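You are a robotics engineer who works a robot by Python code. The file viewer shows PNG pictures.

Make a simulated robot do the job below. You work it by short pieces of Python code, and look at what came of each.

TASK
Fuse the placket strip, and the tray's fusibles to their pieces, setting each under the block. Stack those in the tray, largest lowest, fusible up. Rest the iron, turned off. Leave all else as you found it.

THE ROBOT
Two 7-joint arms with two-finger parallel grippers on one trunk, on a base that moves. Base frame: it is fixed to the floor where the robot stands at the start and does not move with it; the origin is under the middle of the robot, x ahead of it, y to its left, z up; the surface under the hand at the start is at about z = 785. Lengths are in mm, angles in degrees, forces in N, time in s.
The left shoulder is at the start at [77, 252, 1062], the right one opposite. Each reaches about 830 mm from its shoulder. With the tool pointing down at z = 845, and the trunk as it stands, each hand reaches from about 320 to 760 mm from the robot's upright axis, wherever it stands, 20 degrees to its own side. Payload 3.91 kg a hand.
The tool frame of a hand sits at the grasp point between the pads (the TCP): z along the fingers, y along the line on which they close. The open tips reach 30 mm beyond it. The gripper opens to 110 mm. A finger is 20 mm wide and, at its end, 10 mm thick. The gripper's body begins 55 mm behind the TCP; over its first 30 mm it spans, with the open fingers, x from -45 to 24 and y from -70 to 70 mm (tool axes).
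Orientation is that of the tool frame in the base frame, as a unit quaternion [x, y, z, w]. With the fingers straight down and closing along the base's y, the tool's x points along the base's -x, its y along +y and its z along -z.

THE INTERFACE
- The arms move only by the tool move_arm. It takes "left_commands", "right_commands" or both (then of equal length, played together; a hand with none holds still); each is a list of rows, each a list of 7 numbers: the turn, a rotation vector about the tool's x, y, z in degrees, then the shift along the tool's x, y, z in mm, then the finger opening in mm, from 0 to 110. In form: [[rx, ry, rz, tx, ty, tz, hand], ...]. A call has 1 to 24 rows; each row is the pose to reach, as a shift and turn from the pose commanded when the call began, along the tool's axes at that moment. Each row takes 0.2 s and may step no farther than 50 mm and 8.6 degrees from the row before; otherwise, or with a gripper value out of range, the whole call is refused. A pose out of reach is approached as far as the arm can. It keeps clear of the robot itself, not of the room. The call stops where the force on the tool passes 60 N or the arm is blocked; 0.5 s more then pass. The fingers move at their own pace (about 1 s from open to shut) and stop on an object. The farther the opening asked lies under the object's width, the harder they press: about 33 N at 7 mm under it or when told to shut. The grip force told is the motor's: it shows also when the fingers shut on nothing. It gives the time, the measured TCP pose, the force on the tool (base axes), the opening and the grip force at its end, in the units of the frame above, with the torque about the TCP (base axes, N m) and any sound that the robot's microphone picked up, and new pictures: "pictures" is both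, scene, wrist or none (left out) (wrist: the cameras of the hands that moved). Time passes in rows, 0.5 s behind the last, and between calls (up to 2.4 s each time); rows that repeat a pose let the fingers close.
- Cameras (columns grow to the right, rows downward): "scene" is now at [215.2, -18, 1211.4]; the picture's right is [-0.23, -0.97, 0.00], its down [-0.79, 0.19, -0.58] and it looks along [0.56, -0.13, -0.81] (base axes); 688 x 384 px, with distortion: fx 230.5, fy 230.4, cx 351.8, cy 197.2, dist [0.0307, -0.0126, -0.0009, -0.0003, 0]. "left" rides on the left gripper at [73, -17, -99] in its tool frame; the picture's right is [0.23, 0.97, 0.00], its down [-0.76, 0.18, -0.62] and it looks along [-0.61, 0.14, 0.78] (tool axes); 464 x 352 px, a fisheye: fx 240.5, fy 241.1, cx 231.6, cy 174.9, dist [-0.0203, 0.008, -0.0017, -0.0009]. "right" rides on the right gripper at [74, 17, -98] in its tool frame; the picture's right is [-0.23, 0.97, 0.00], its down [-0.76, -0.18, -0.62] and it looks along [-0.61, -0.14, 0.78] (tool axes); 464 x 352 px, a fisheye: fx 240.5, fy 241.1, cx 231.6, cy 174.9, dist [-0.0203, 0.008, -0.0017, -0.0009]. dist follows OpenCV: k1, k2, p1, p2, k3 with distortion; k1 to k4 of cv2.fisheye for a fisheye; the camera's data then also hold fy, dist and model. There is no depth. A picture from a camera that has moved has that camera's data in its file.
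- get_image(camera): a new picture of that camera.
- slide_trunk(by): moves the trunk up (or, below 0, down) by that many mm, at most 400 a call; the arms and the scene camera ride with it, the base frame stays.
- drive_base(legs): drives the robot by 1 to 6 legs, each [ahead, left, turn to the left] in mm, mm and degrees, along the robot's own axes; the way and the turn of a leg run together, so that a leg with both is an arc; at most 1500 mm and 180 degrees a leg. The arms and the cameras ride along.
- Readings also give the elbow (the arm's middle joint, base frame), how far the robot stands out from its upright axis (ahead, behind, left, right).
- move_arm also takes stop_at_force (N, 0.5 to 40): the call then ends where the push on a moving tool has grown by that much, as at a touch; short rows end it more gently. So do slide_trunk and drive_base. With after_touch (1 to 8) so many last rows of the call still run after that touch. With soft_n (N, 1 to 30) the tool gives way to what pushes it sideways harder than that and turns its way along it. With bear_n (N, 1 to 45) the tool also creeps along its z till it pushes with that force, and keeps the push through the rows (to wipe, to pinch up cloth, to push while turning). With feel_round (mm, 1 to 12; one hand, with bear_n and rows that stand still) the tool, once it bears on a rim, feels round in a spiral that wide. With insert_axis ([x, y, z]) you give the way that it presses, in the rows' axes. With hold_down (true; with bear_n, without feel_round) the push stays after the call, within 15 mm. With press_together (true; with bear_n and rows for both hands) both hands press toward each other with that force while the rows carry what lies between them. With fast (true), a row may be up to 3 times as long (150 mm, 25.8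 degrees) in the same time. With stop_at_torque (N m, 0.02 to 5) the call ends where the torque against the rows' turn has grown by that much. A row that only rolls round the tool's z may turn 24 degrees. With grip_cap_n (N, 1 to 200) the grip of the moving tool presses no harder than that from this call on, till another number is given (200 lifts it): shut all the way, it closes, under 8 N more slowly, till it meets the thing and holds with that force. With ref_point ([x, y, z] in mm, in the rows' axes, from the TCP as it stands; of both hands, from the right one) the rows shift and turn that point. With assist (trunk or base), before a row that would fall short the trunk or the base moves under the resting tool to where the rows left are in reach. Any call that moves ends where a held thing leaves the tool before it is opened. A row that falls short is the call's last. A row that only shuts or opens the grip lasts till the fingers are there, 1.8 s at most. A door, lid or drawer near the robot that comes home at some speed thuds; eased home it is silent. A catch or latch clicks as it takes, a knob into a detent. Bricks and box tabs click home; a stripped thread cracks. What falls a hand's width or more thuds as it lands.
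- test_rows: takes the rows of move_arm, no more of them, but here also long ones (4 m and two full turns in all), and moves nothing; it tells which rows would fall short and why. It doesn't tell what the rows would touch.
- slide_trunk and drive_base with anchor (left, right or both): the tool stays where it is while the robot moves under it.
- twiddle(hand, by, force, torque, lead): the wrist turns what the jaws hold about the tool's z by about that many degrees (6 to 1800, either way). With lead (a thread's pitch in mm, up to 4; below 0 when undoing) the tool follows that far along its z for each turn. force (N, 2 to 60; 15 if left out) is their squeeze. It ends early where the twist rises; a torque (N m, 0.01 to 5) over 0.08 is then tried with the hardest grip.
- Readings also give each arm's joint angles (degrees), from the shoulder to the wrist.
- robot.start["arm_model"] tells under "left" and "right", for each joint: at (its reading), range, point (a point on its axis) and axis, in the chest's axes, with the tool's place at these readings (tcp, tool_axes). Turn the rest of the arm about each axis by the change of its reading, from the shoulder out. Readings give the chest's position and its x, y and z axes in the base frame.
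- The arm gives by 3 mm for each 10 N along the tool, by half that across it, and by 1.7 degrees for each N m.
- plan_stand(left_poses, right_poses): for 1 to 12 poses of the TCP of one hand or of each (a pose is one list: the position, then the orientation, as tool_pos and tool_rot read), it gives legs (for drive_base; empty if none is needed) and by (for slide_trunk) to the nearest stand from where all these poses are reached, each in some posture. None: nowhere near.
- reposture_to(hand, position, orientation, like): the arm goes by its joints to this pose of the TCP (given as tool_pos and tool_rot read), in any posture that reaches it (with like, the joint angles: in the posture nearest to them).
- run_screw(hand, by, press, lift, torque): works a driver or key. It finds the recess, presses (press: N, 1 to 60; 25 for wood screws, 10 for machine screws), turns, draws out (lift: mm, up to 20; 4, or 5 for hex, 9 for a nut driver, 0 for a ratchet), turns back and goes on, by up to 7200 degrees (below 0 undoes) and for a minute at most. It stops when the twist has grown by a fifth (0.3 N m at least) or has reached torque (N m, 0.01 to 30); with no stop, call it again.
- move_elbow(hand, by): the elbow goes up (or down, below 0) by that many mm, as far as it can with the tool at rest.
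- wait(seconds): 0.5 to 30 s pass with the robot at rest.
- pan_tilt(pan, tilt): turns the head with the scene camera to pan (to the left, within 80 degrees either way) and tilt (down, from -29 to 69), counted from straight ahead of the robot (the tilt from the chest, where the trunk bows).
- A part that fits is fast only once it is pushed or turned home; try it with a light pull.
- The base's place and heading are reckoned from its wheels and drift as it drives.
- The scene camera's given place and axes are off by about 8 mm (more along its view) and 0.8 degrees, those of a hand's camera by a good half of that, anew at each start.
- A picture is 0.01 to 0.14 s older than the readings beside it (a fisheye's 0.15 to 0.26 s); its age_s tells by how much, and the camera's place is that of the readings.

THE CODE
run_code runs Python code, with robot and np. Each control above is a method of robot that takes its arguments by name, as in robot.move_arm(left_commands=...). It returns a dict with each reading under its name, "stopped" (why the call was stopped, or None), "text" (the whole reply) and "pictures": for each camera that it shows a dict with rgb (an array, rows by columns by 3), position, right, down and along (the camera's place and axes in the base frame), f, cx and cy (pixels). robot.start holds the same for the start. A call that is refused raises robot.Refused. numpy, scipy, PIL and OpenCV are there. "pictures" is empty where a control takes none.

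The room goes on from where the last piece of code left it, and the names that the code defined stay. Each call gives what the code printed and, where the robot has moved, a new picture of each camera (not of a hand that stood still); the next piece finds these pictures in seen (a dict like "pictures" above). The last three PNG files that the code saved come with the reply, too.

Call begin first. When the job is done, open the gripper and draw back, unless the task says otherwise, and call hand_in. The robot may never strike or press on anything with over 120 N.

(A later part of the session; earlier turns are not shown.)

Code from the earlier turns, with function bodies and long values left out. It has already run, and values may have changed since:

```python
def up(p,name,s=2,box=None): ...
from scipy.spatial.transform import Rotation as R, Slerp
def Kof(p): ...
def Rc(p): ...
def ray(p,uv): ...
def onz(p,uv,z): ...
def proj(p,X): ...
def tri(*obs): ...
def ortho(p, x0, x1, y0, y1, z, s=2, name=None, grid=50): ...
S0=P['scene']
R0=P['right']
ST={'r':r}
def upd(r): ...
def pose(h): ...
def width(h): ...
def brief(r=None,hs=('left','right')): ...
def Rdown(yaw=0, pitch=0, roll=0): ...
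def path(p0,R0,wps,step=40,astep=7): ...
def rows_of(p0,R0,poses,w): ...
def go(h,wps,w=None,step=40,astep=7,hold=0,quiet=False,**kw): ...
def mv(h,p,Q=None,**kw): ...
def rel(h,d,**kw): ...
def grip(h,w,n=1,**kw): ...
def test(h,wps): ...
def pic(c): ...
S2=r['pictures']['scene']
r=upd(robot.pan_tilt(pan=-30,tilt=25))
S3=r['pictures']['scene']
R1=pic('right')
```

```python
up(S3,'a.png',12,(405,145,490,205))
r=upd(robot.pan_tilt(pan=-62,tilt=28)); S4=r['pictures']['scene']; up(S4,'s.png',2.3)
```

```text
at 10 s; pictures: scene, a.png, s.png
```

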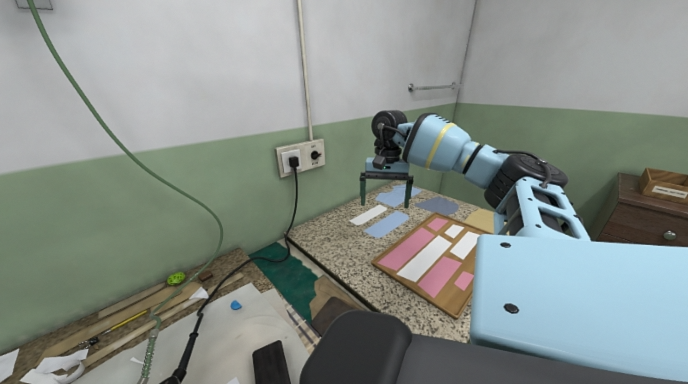

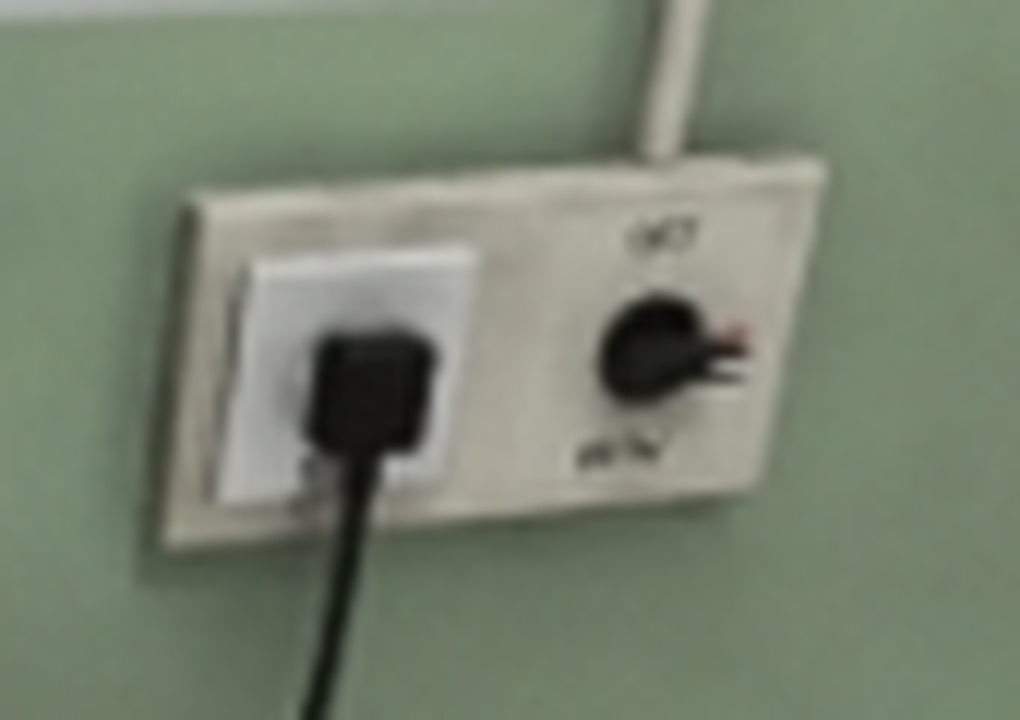

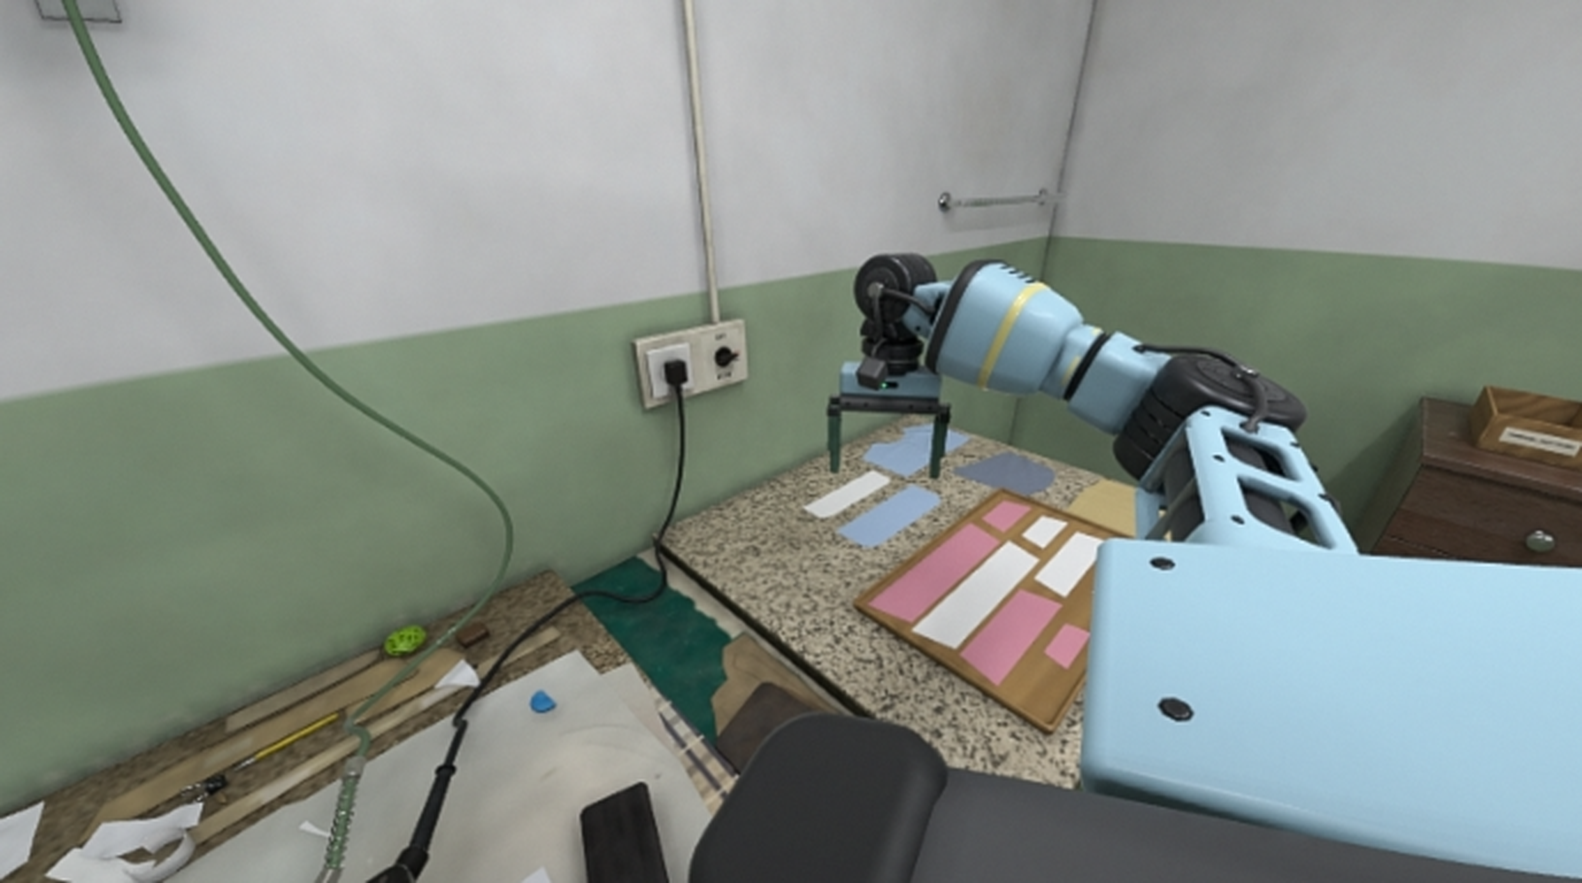

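```python
L1=pic('left'); up(L1,'l.png',8,(70,45,210,160))
up(S0,'a.png',10,(260,135,390,225))
ortho(S4,-100,700,-1300,-300,825,1.4,'o.png')
```

```text
at 10 s; pictures: l.png, a.png, o.png
```

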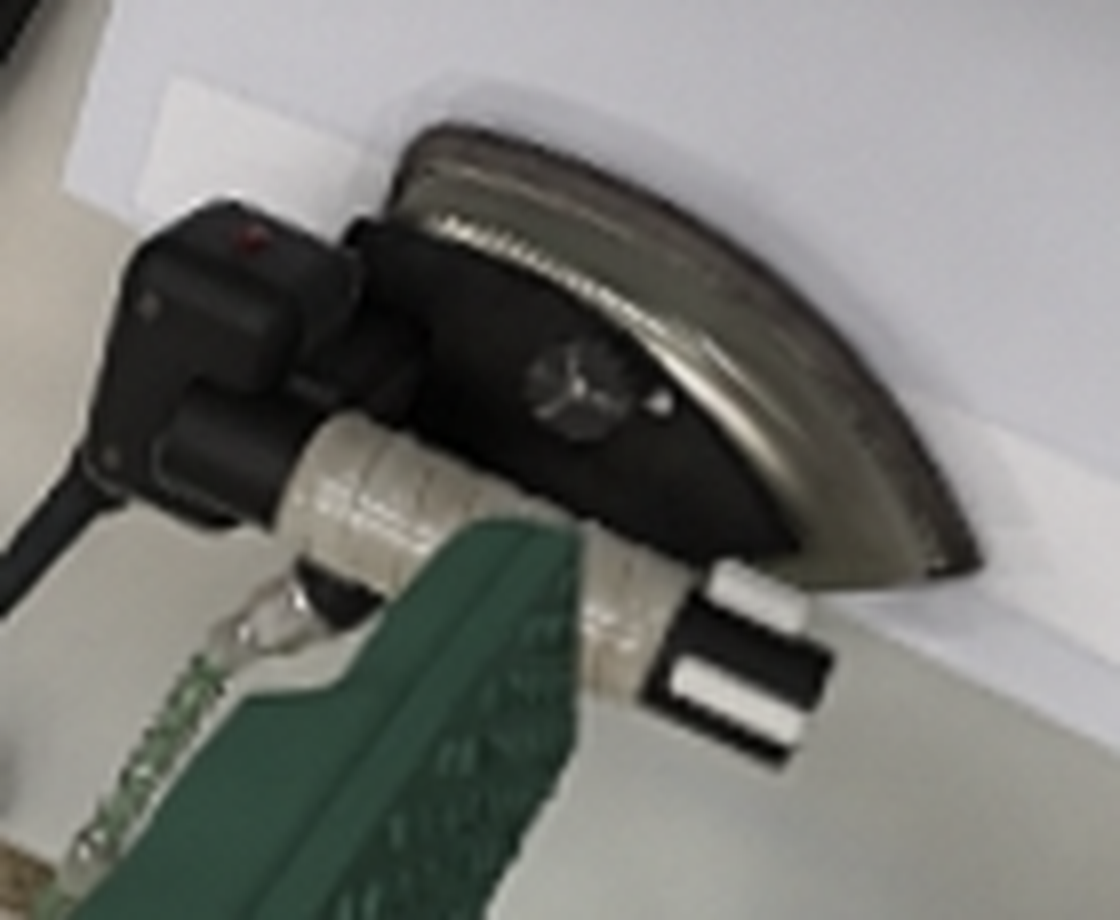

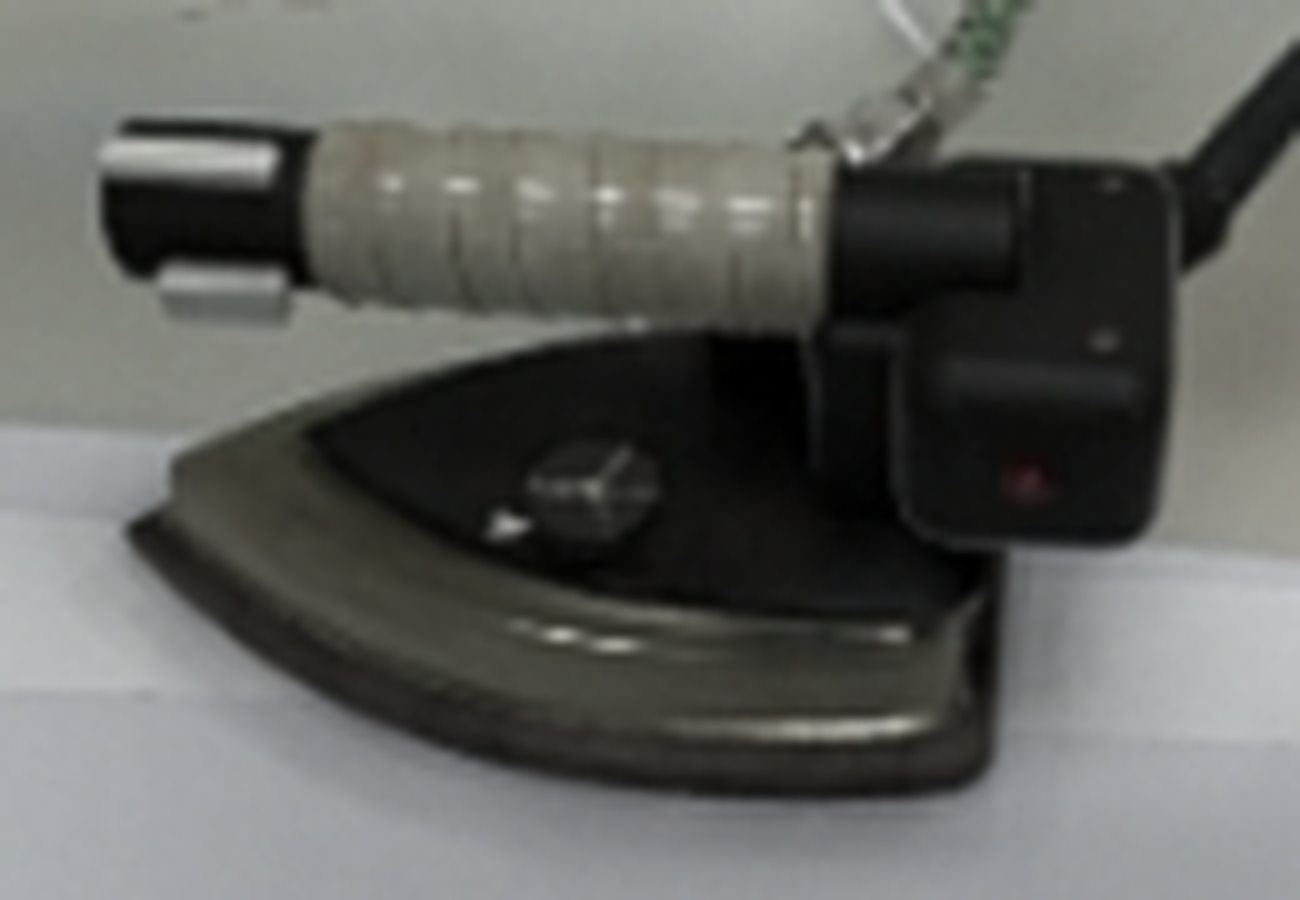

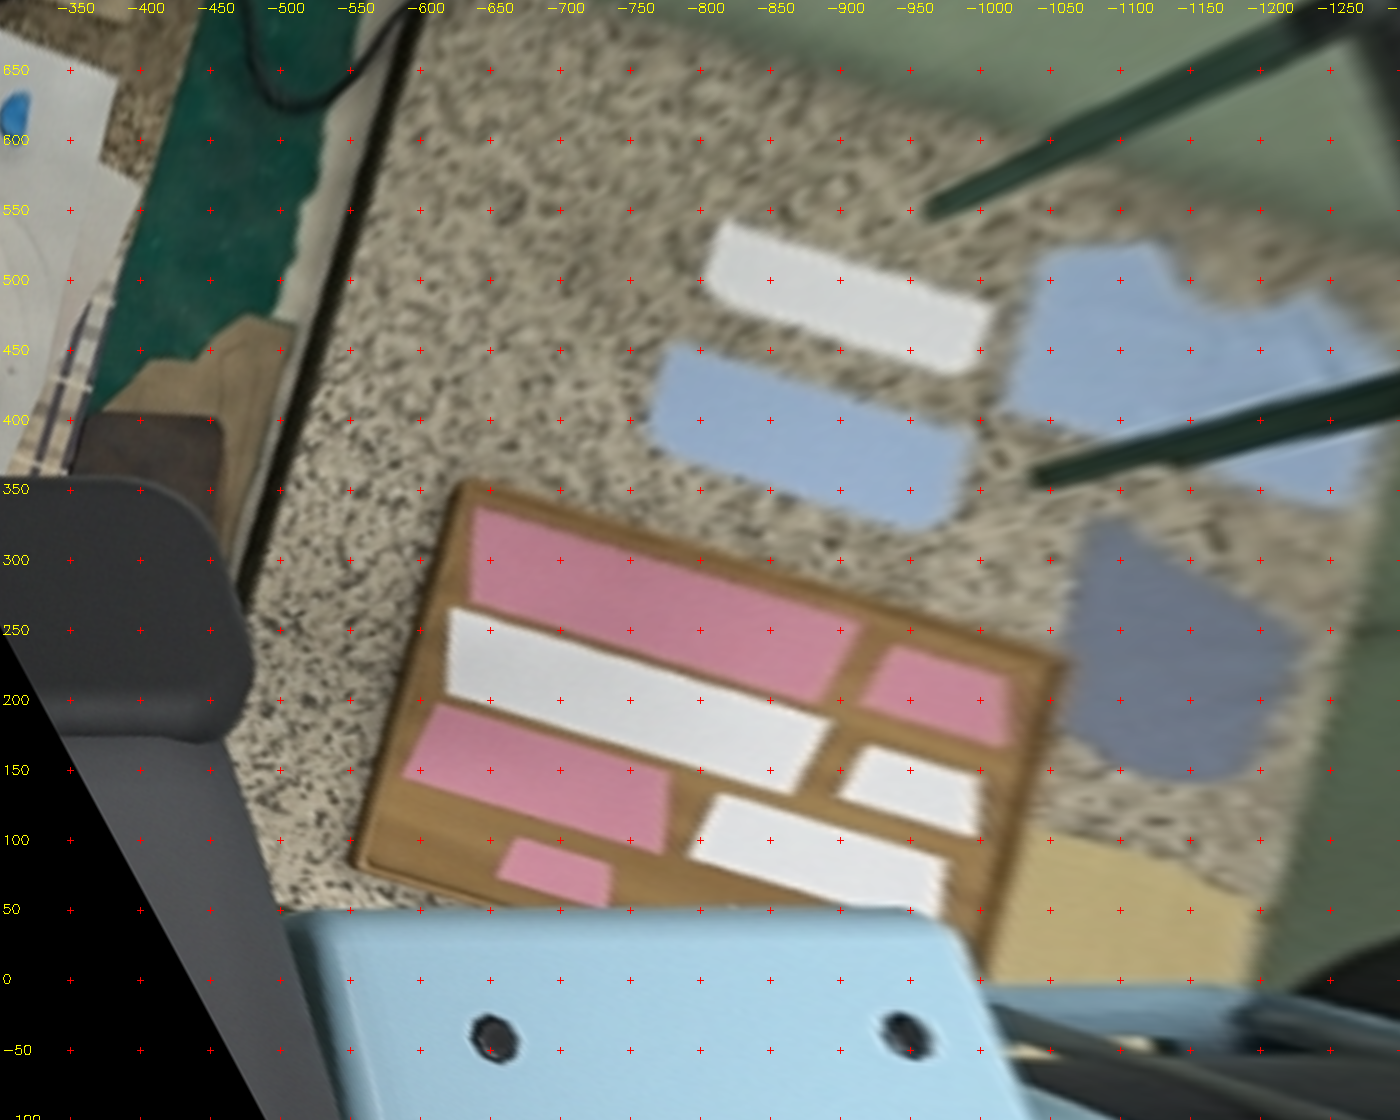

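```python
fa=lambda x,y:(260+x/10-0.5,135+y/10-0.5)
fl=lambda x,y:(70+x/8-0.5,45+y/8-0.5)
for n,a,l in [('tip',(127,532),(982,568)),('lamp',(1027,478),(250,238)),('dial',(595,487),(578,388)),('mark',(507,525),(660,402)),('screw1',(1105,340),(148,305)),('screw2',(1113,183),(110,458)),
  ('top strip front',(102,155),(803,727)),('top strip rear',(275,158),(675,675)),('btn',(225,285),(760,590)),('black tip',(308,435),(800,550)),('heel near',(985,775),(425,130)),('strip corner',(260*0+1,1),(1,1))][:-1]:
    print(n,*tri((S0,fa(*a)),(L1,fl(*l))))
print('strip corner near right',tri((S0,(397.2,209.3)),(L1,fl(172,75))), onz(S0,(397.2,209.3),785), onz(L1,fl(172,75),785))
```

```text
tip [569.1  78.3 803.2] [6.1, 6.1]
lamp [ 475.8 -102.2  882. ] [5.0, 5.0]
dial [514.5 -24.5 855. ] [5.2, 5.2]
mark [519.9  -6.1 842.3] [5.9, 5.9]
screw1 [ 486.9 -118.8  903.2] [4.6, 4.6]
screw2 [ 527.2 -132.1  901.9] [5.0, 5.0]
top strip front [560.9  52.2 917.4] [5.1, 5.1]
top strip rear [553.8  21.7 916.7] [5.0, 5.0]
btn [537.8  35.7 901.9] [4.2, 4.2]
black tip [557.7  32.5 836.5] [5.2, 5.2]
heel near [469.5 -95.3 792.1] [6.2, 6.2]
strip corner near right (array([ 460.3, -181.9,  785.2]), [5.9, 5.9]) [ 455.9 -176.7  785. ] [ 463.8 -188.1  785. ]
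at 10 s; pictures: none, as the robot has not moved
```

```python
from scipy.optimize import least_squares
AM=robot.start['arm_model']
def chest(r=None):
    r=r or ST['r']; return np.array(r['chest position']),np.array(r['chest axes']).T
def fk(h,q,ch=None):
    m=AM[h]; Rm=np.eye(3); t=np.zeros(3); pts=[]
    for i in range(7):
        a=np.array(m['axis'][i]); p=np.array(m['point'][i]); pts.append(Rm@p+t)
        Ri=R.from_rotvec(a/np.linalg.norm(a)*np.radians(q[i]-m['at'][i])).as_matrix()
        t=t+Rm@(p-Ri@p); Rm=Rm@Ri
    c,C=ch or chest()
    return C@(Rm@np.array(m['tcp'])+t)+c, R.from_matrix(C@Rm@np.array(m['tool_axes']).T),[C@p+c for p in pts]
print(fk('right',ST['r']['right_joint angles'])[0],pose('right')[0])
def ik(h,p,Q,q0=None,ch=None,marg=4):
    q0=np.array(ST['r'][h+'_joint angles'] if q0 is None else q0,float); rg=np.array(AM[h]['range'])
    lo,hi=rg[:,0]+marg,rg[:,1]-marg; q0=np.clip(q0,lo+.01,hi-.01)
    def f(q):
        a,b,_=fk(h,q,ch); return np.r_[a-p,(b*Q.inv()).as_rotvec(degrees=True)*4,(q-q0)*0.01]
    s=least_squares(f,q0,bounds=(lo,hi)); return s.x,round(float(np.linalg.norm(s.fun[:6])),1)
q0=robot.start['right_joint angles']; ch0=chest(robot.start)
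for ch in (ch0,chest()):
  for y1,y2 in ((75,-15),(-105,-195)):
    for pp,y in (([538,-40,901],y1),([570,130,901],y1),([490,-160,901],y1),([320,-410,901],y2),([320,-410,1000],y2)):
        print(y,pp,*ik('right',np.array(pp,float),Rdown(y),q0 if y1>0 else np.r_[q0[:6],30],ch))
```

```text
[ 329.  -649.3 1085.3] [ 329.1 -649.  1083.5]
75 [538, -40, 901] [ 128.5   18.   -93.5   96.3  -90.    87.5 -168. ] 49.1
75 [570, 130, 901] [ 128.6   -7.9  -94.6   68.3  -90.    83.  -168. ] 66.6
75 [490, -160, 901] [ 130.    37.6  -94.6  115.9  -90.    89.  -168. ] 50.2
-15 [320, -410, 901] [ 113.7   97.   -75.7  137.   -85.1   93.2 -124.7] 0.0
-15 [320, -410, 1000] [ 122.7   91.9  -63.2  131.9  -71.   109.9 -121.7] 0.0
-105 [538, -40, 901] [118.2  16.  -79.4  86.5 -94.6  99.2  -5.2] 0.0
-105 [570, 130, 901] [125.4 -19.  -89.5  39.  -87.7  91.9 -17. ] 0.3
-105 [490, -160, 901] [114.   37.6 -74.7 108.4 -93.  101.7  -5.4] 0.0
-195 [320, -410, 901] [113.4  97.  -75.5 137.  -85.1  93.1  55.3] 0.0
-195 [320, -410, 1000] [122.3  91.9 -62.8 131.9 -71.  109.9  58.3] 0.0
75 [538, -40, 901] [ 122.1   11.1 -120.1   90.9  -90.    60.7 -168. ] 54.1
75 [570, 130, 901] [ 114.   -11.4 -112.1   63.3  -90.    65.3 -168. ] 77.0
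75 [490, -160, 901] [ 136.6   21.2 -140.2  110.   -90.    45.3 -168. ] 45.8
-15 [320, -410, 901] [  94.1   90.1  -90.7  130.3 -102.3   75.8 -123.3] 0.0
-15 [320, -410, 1000] [ 104.9   92.6  -81.3  132.9  -88.7   90.9 -124.7] 0.0
-105 [538, -40, 901] [ 100.6   13.6  -88.5   77.  -100.7   86.3  -11.4] 0.0
-105 [570, 130, 901] [102.1 -19.  -90.   34.5 -98.3  81.3 -21.1] 17.0
-105 [490, -160, 901] [  97.8   35.9  -86.5  100.1 -102.3   87.2  -10.8] 0.0
-195 [320, -410, 901] [  94.1   90.1  -90.7  130.3 -102.3   75.9   56.7] 0.0
-195 [320, -410, 1000] [104.9  92.6 -81.3 132.9 -88.7  90.9  55.4] 0.0
at 10 s; pictures: none, as the robot has not moved
```

```python
mv('left',[400,300,1130],Rdown(0))
go('right',[([400,-380,1070],Rdown(-90)),([530,-45,1040],Rdown(-105))])
r=upd(robot.pan_tilt(pan=-13,tilt=45)); S5=r['pictures']['scene']; up(S5,'s.png',2.3)
R2=pic('right'); up(R2,'r.png',3)
```

```text
t 11.8 stopped: None | base [0.3, -2.2, -0.0] trunk [-440.0, 74.0]
  left [399.3, 301.6, 1128.0] z [-0.004, -0.0, -1.0] y [-0.006, 1.0, 0.0] F [1.0, 0.6, -0.1] T [0.02, 0.0, 0.02] w 109.9 g 0.1 J [126.7, 63.4, -82.4, 118.8, -73.4, 105.0, -121.6]
  * left joints allow a turn about the tool's z of [50.0, -300.0]
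t 15.7 stopped: None | base [0.3, -2.0, -0.0] trunk [-440.0, 74.0]
  right [531.5, -47.8, 1039.1] z [0.003, -0.0, -1.0] y [0.967, -0.255, 0.003] F [0.2, 0.3, -0.6] T [-0.04, -0.02, -0.01] w 110.2 g 0.0 J [110.6, 15.3, -79.2, 81.8, -93.1, 100.1, -9.0]
  * right joints allow a turn about the tool's z of [180.0, -160.0]
at 17 s; pictures: scene, right, left, s.png, r.png
```

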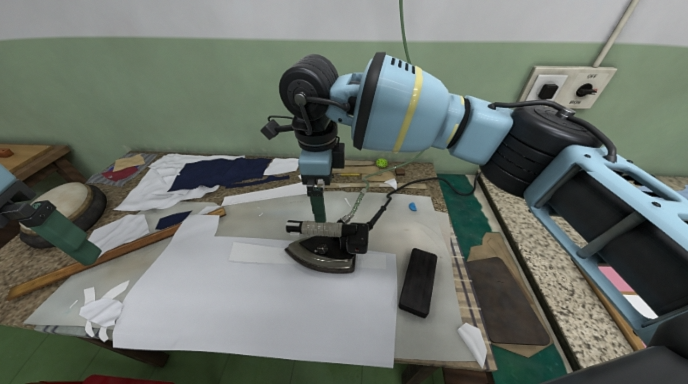

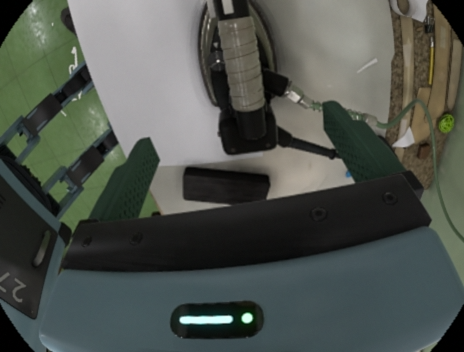

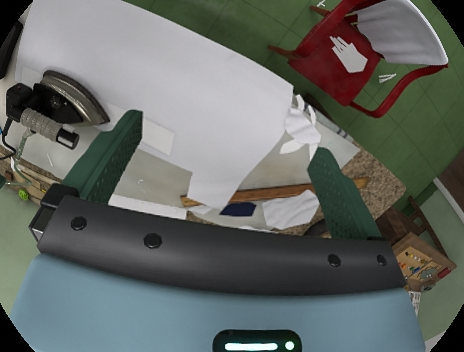

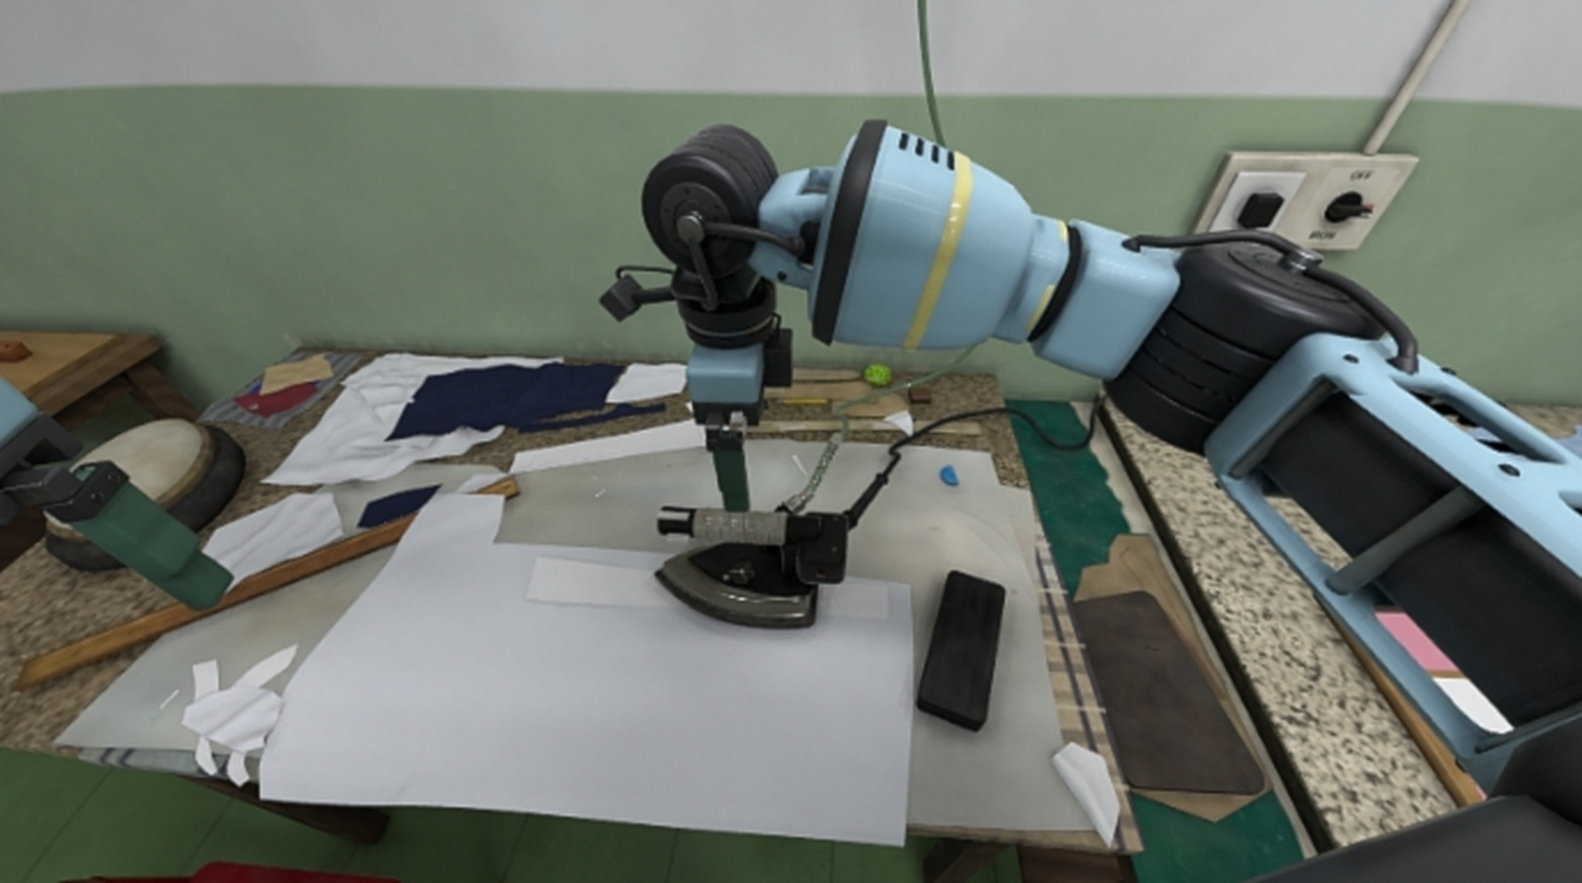

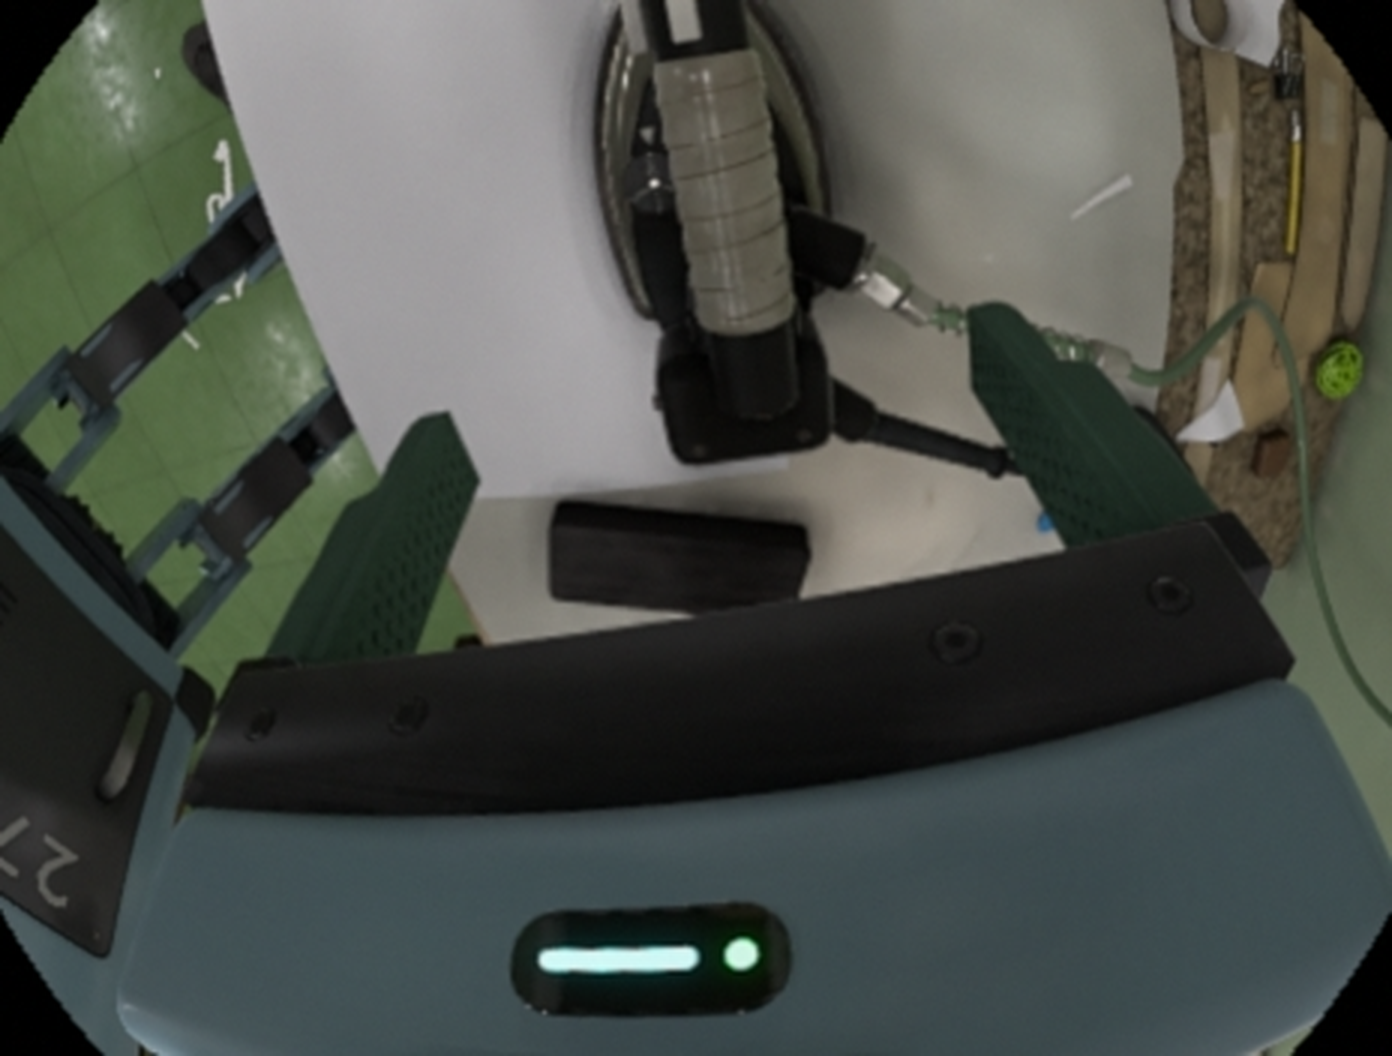

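```python
f3=lambda x,y:(x/3-0.5,y/3-0.5)
for n,uv in [('frontL',(657,65)),('frontR',(759,55)),('rearL',(699,320)),('rearR',(795,312))]:
    print(n,onz(R2,f3(*uv),901))
print('screw1',tri((S0,fa(1105,340)),(L1,fl(148,305)),(R2,f3(699,450))), onz(R2,f3(699,450),903))
print('screw2',tri((S0,fa(1113,183)),(L1,fl(110,458)),(R2,f3(804,435))), onz(R2,f3(804,435),903))
print('dial',tri((S0,fa(595,487)),(L1,fl(578,388)),(R2,f3(654,183))))
print('strip rear',tri((S0,fa(275,158)),(L1,fl(675,675)),(R2,f3(686,41))))
print('valve',onz(R2,f3(800,210),865),onz(R2,f3(865,235),865))
ortho(R2,430,680,-200,100,901,4,'o.png',grid=20)
ortho(S5,150,750,-600,300,785,1.6,'o2.png')
```

```text
frontL [552.7  18.5 901. ]
frontR [582.4   6.9 901. ]
rearL [522.2 -67.  901. ]
rearR [553.7 -79.7 901. ]
screw1 (array([ 492.9, -121.9,  893.8]), [4.2, 6.5, 2.7]) [ 497.3 -114.   903. ]
screw2 (array([ 533.6, -135.3,  893.3]), [4.5, 6.6, 2.5]) [ 536.2 -126.7  903. ]
dial (array([522.5, -25.9, 843.3]), [5.6, 6.7, 2.4])
strip rear (array([562.5,  21. , 907.4]), [5.9, 5.8, 2.0])
valve [571.7 -56.3 865. ] [590.8 -76.5 865. ]
at 17 s; pictures: o.png, o2.png
```

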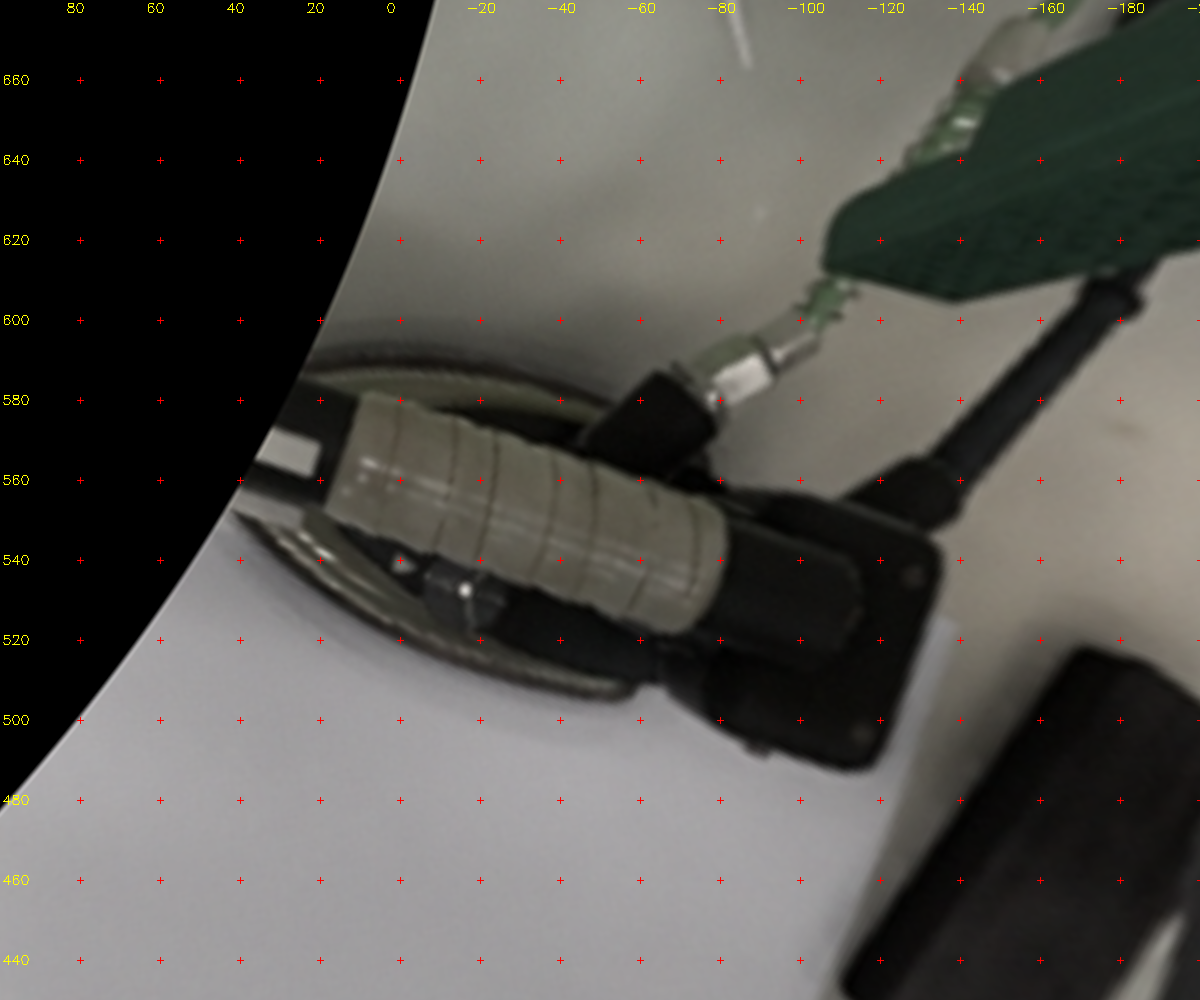

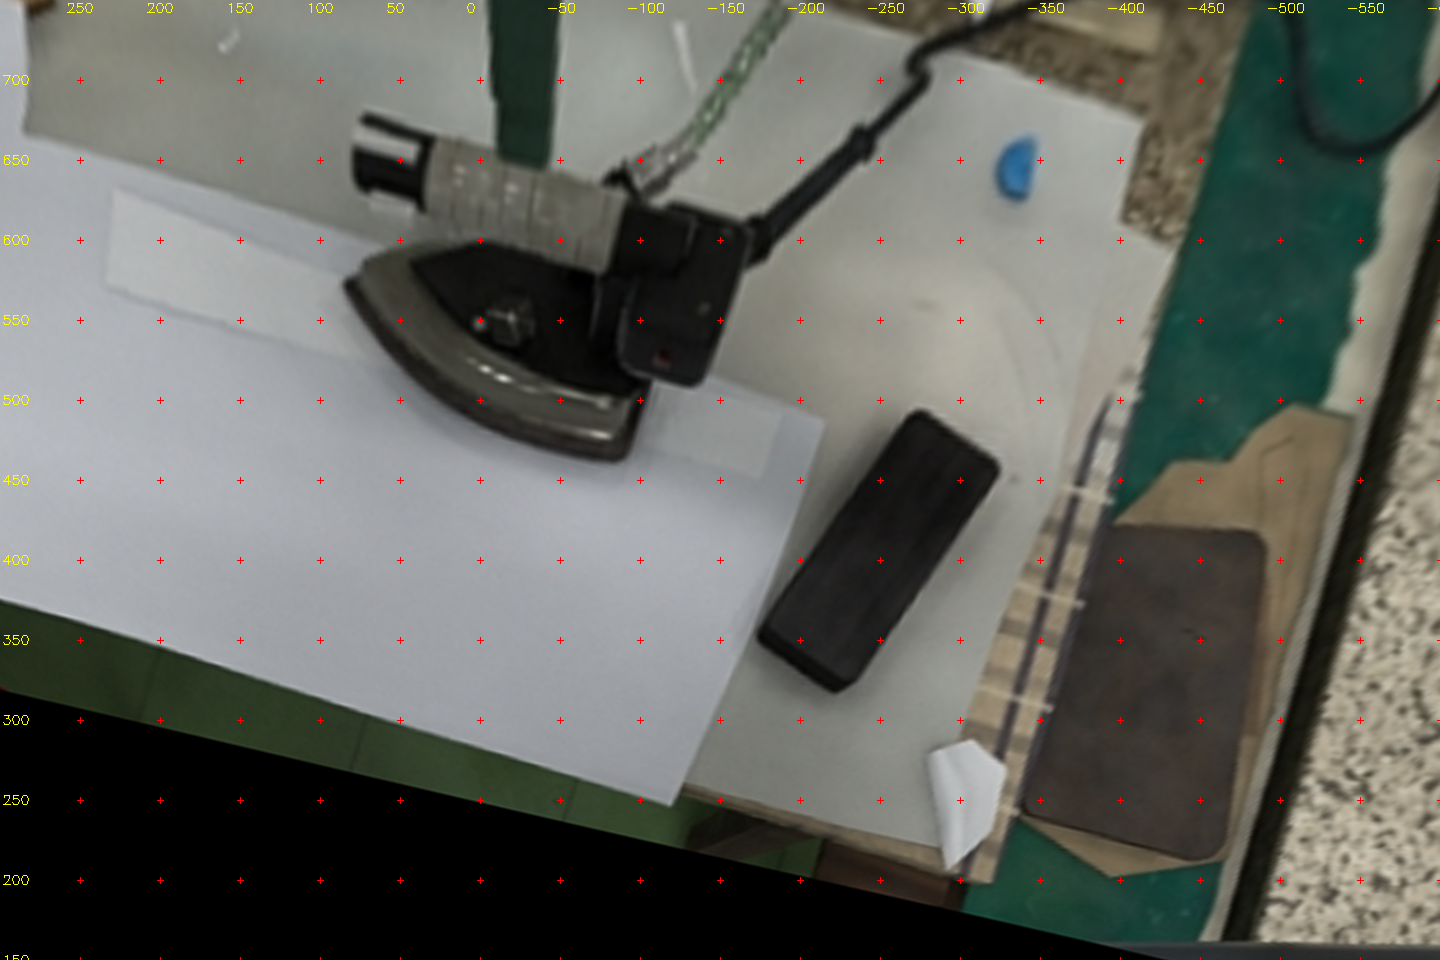

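```python
up(R0,'a.png',6,(20,0,260,180))
up(S5,'b.png',7,(390,225,580,384))
up(S0,'c.png',7,(400,165,620,330))
```

```text
at 17 s; pictures: a.png, b.png, c.png
```

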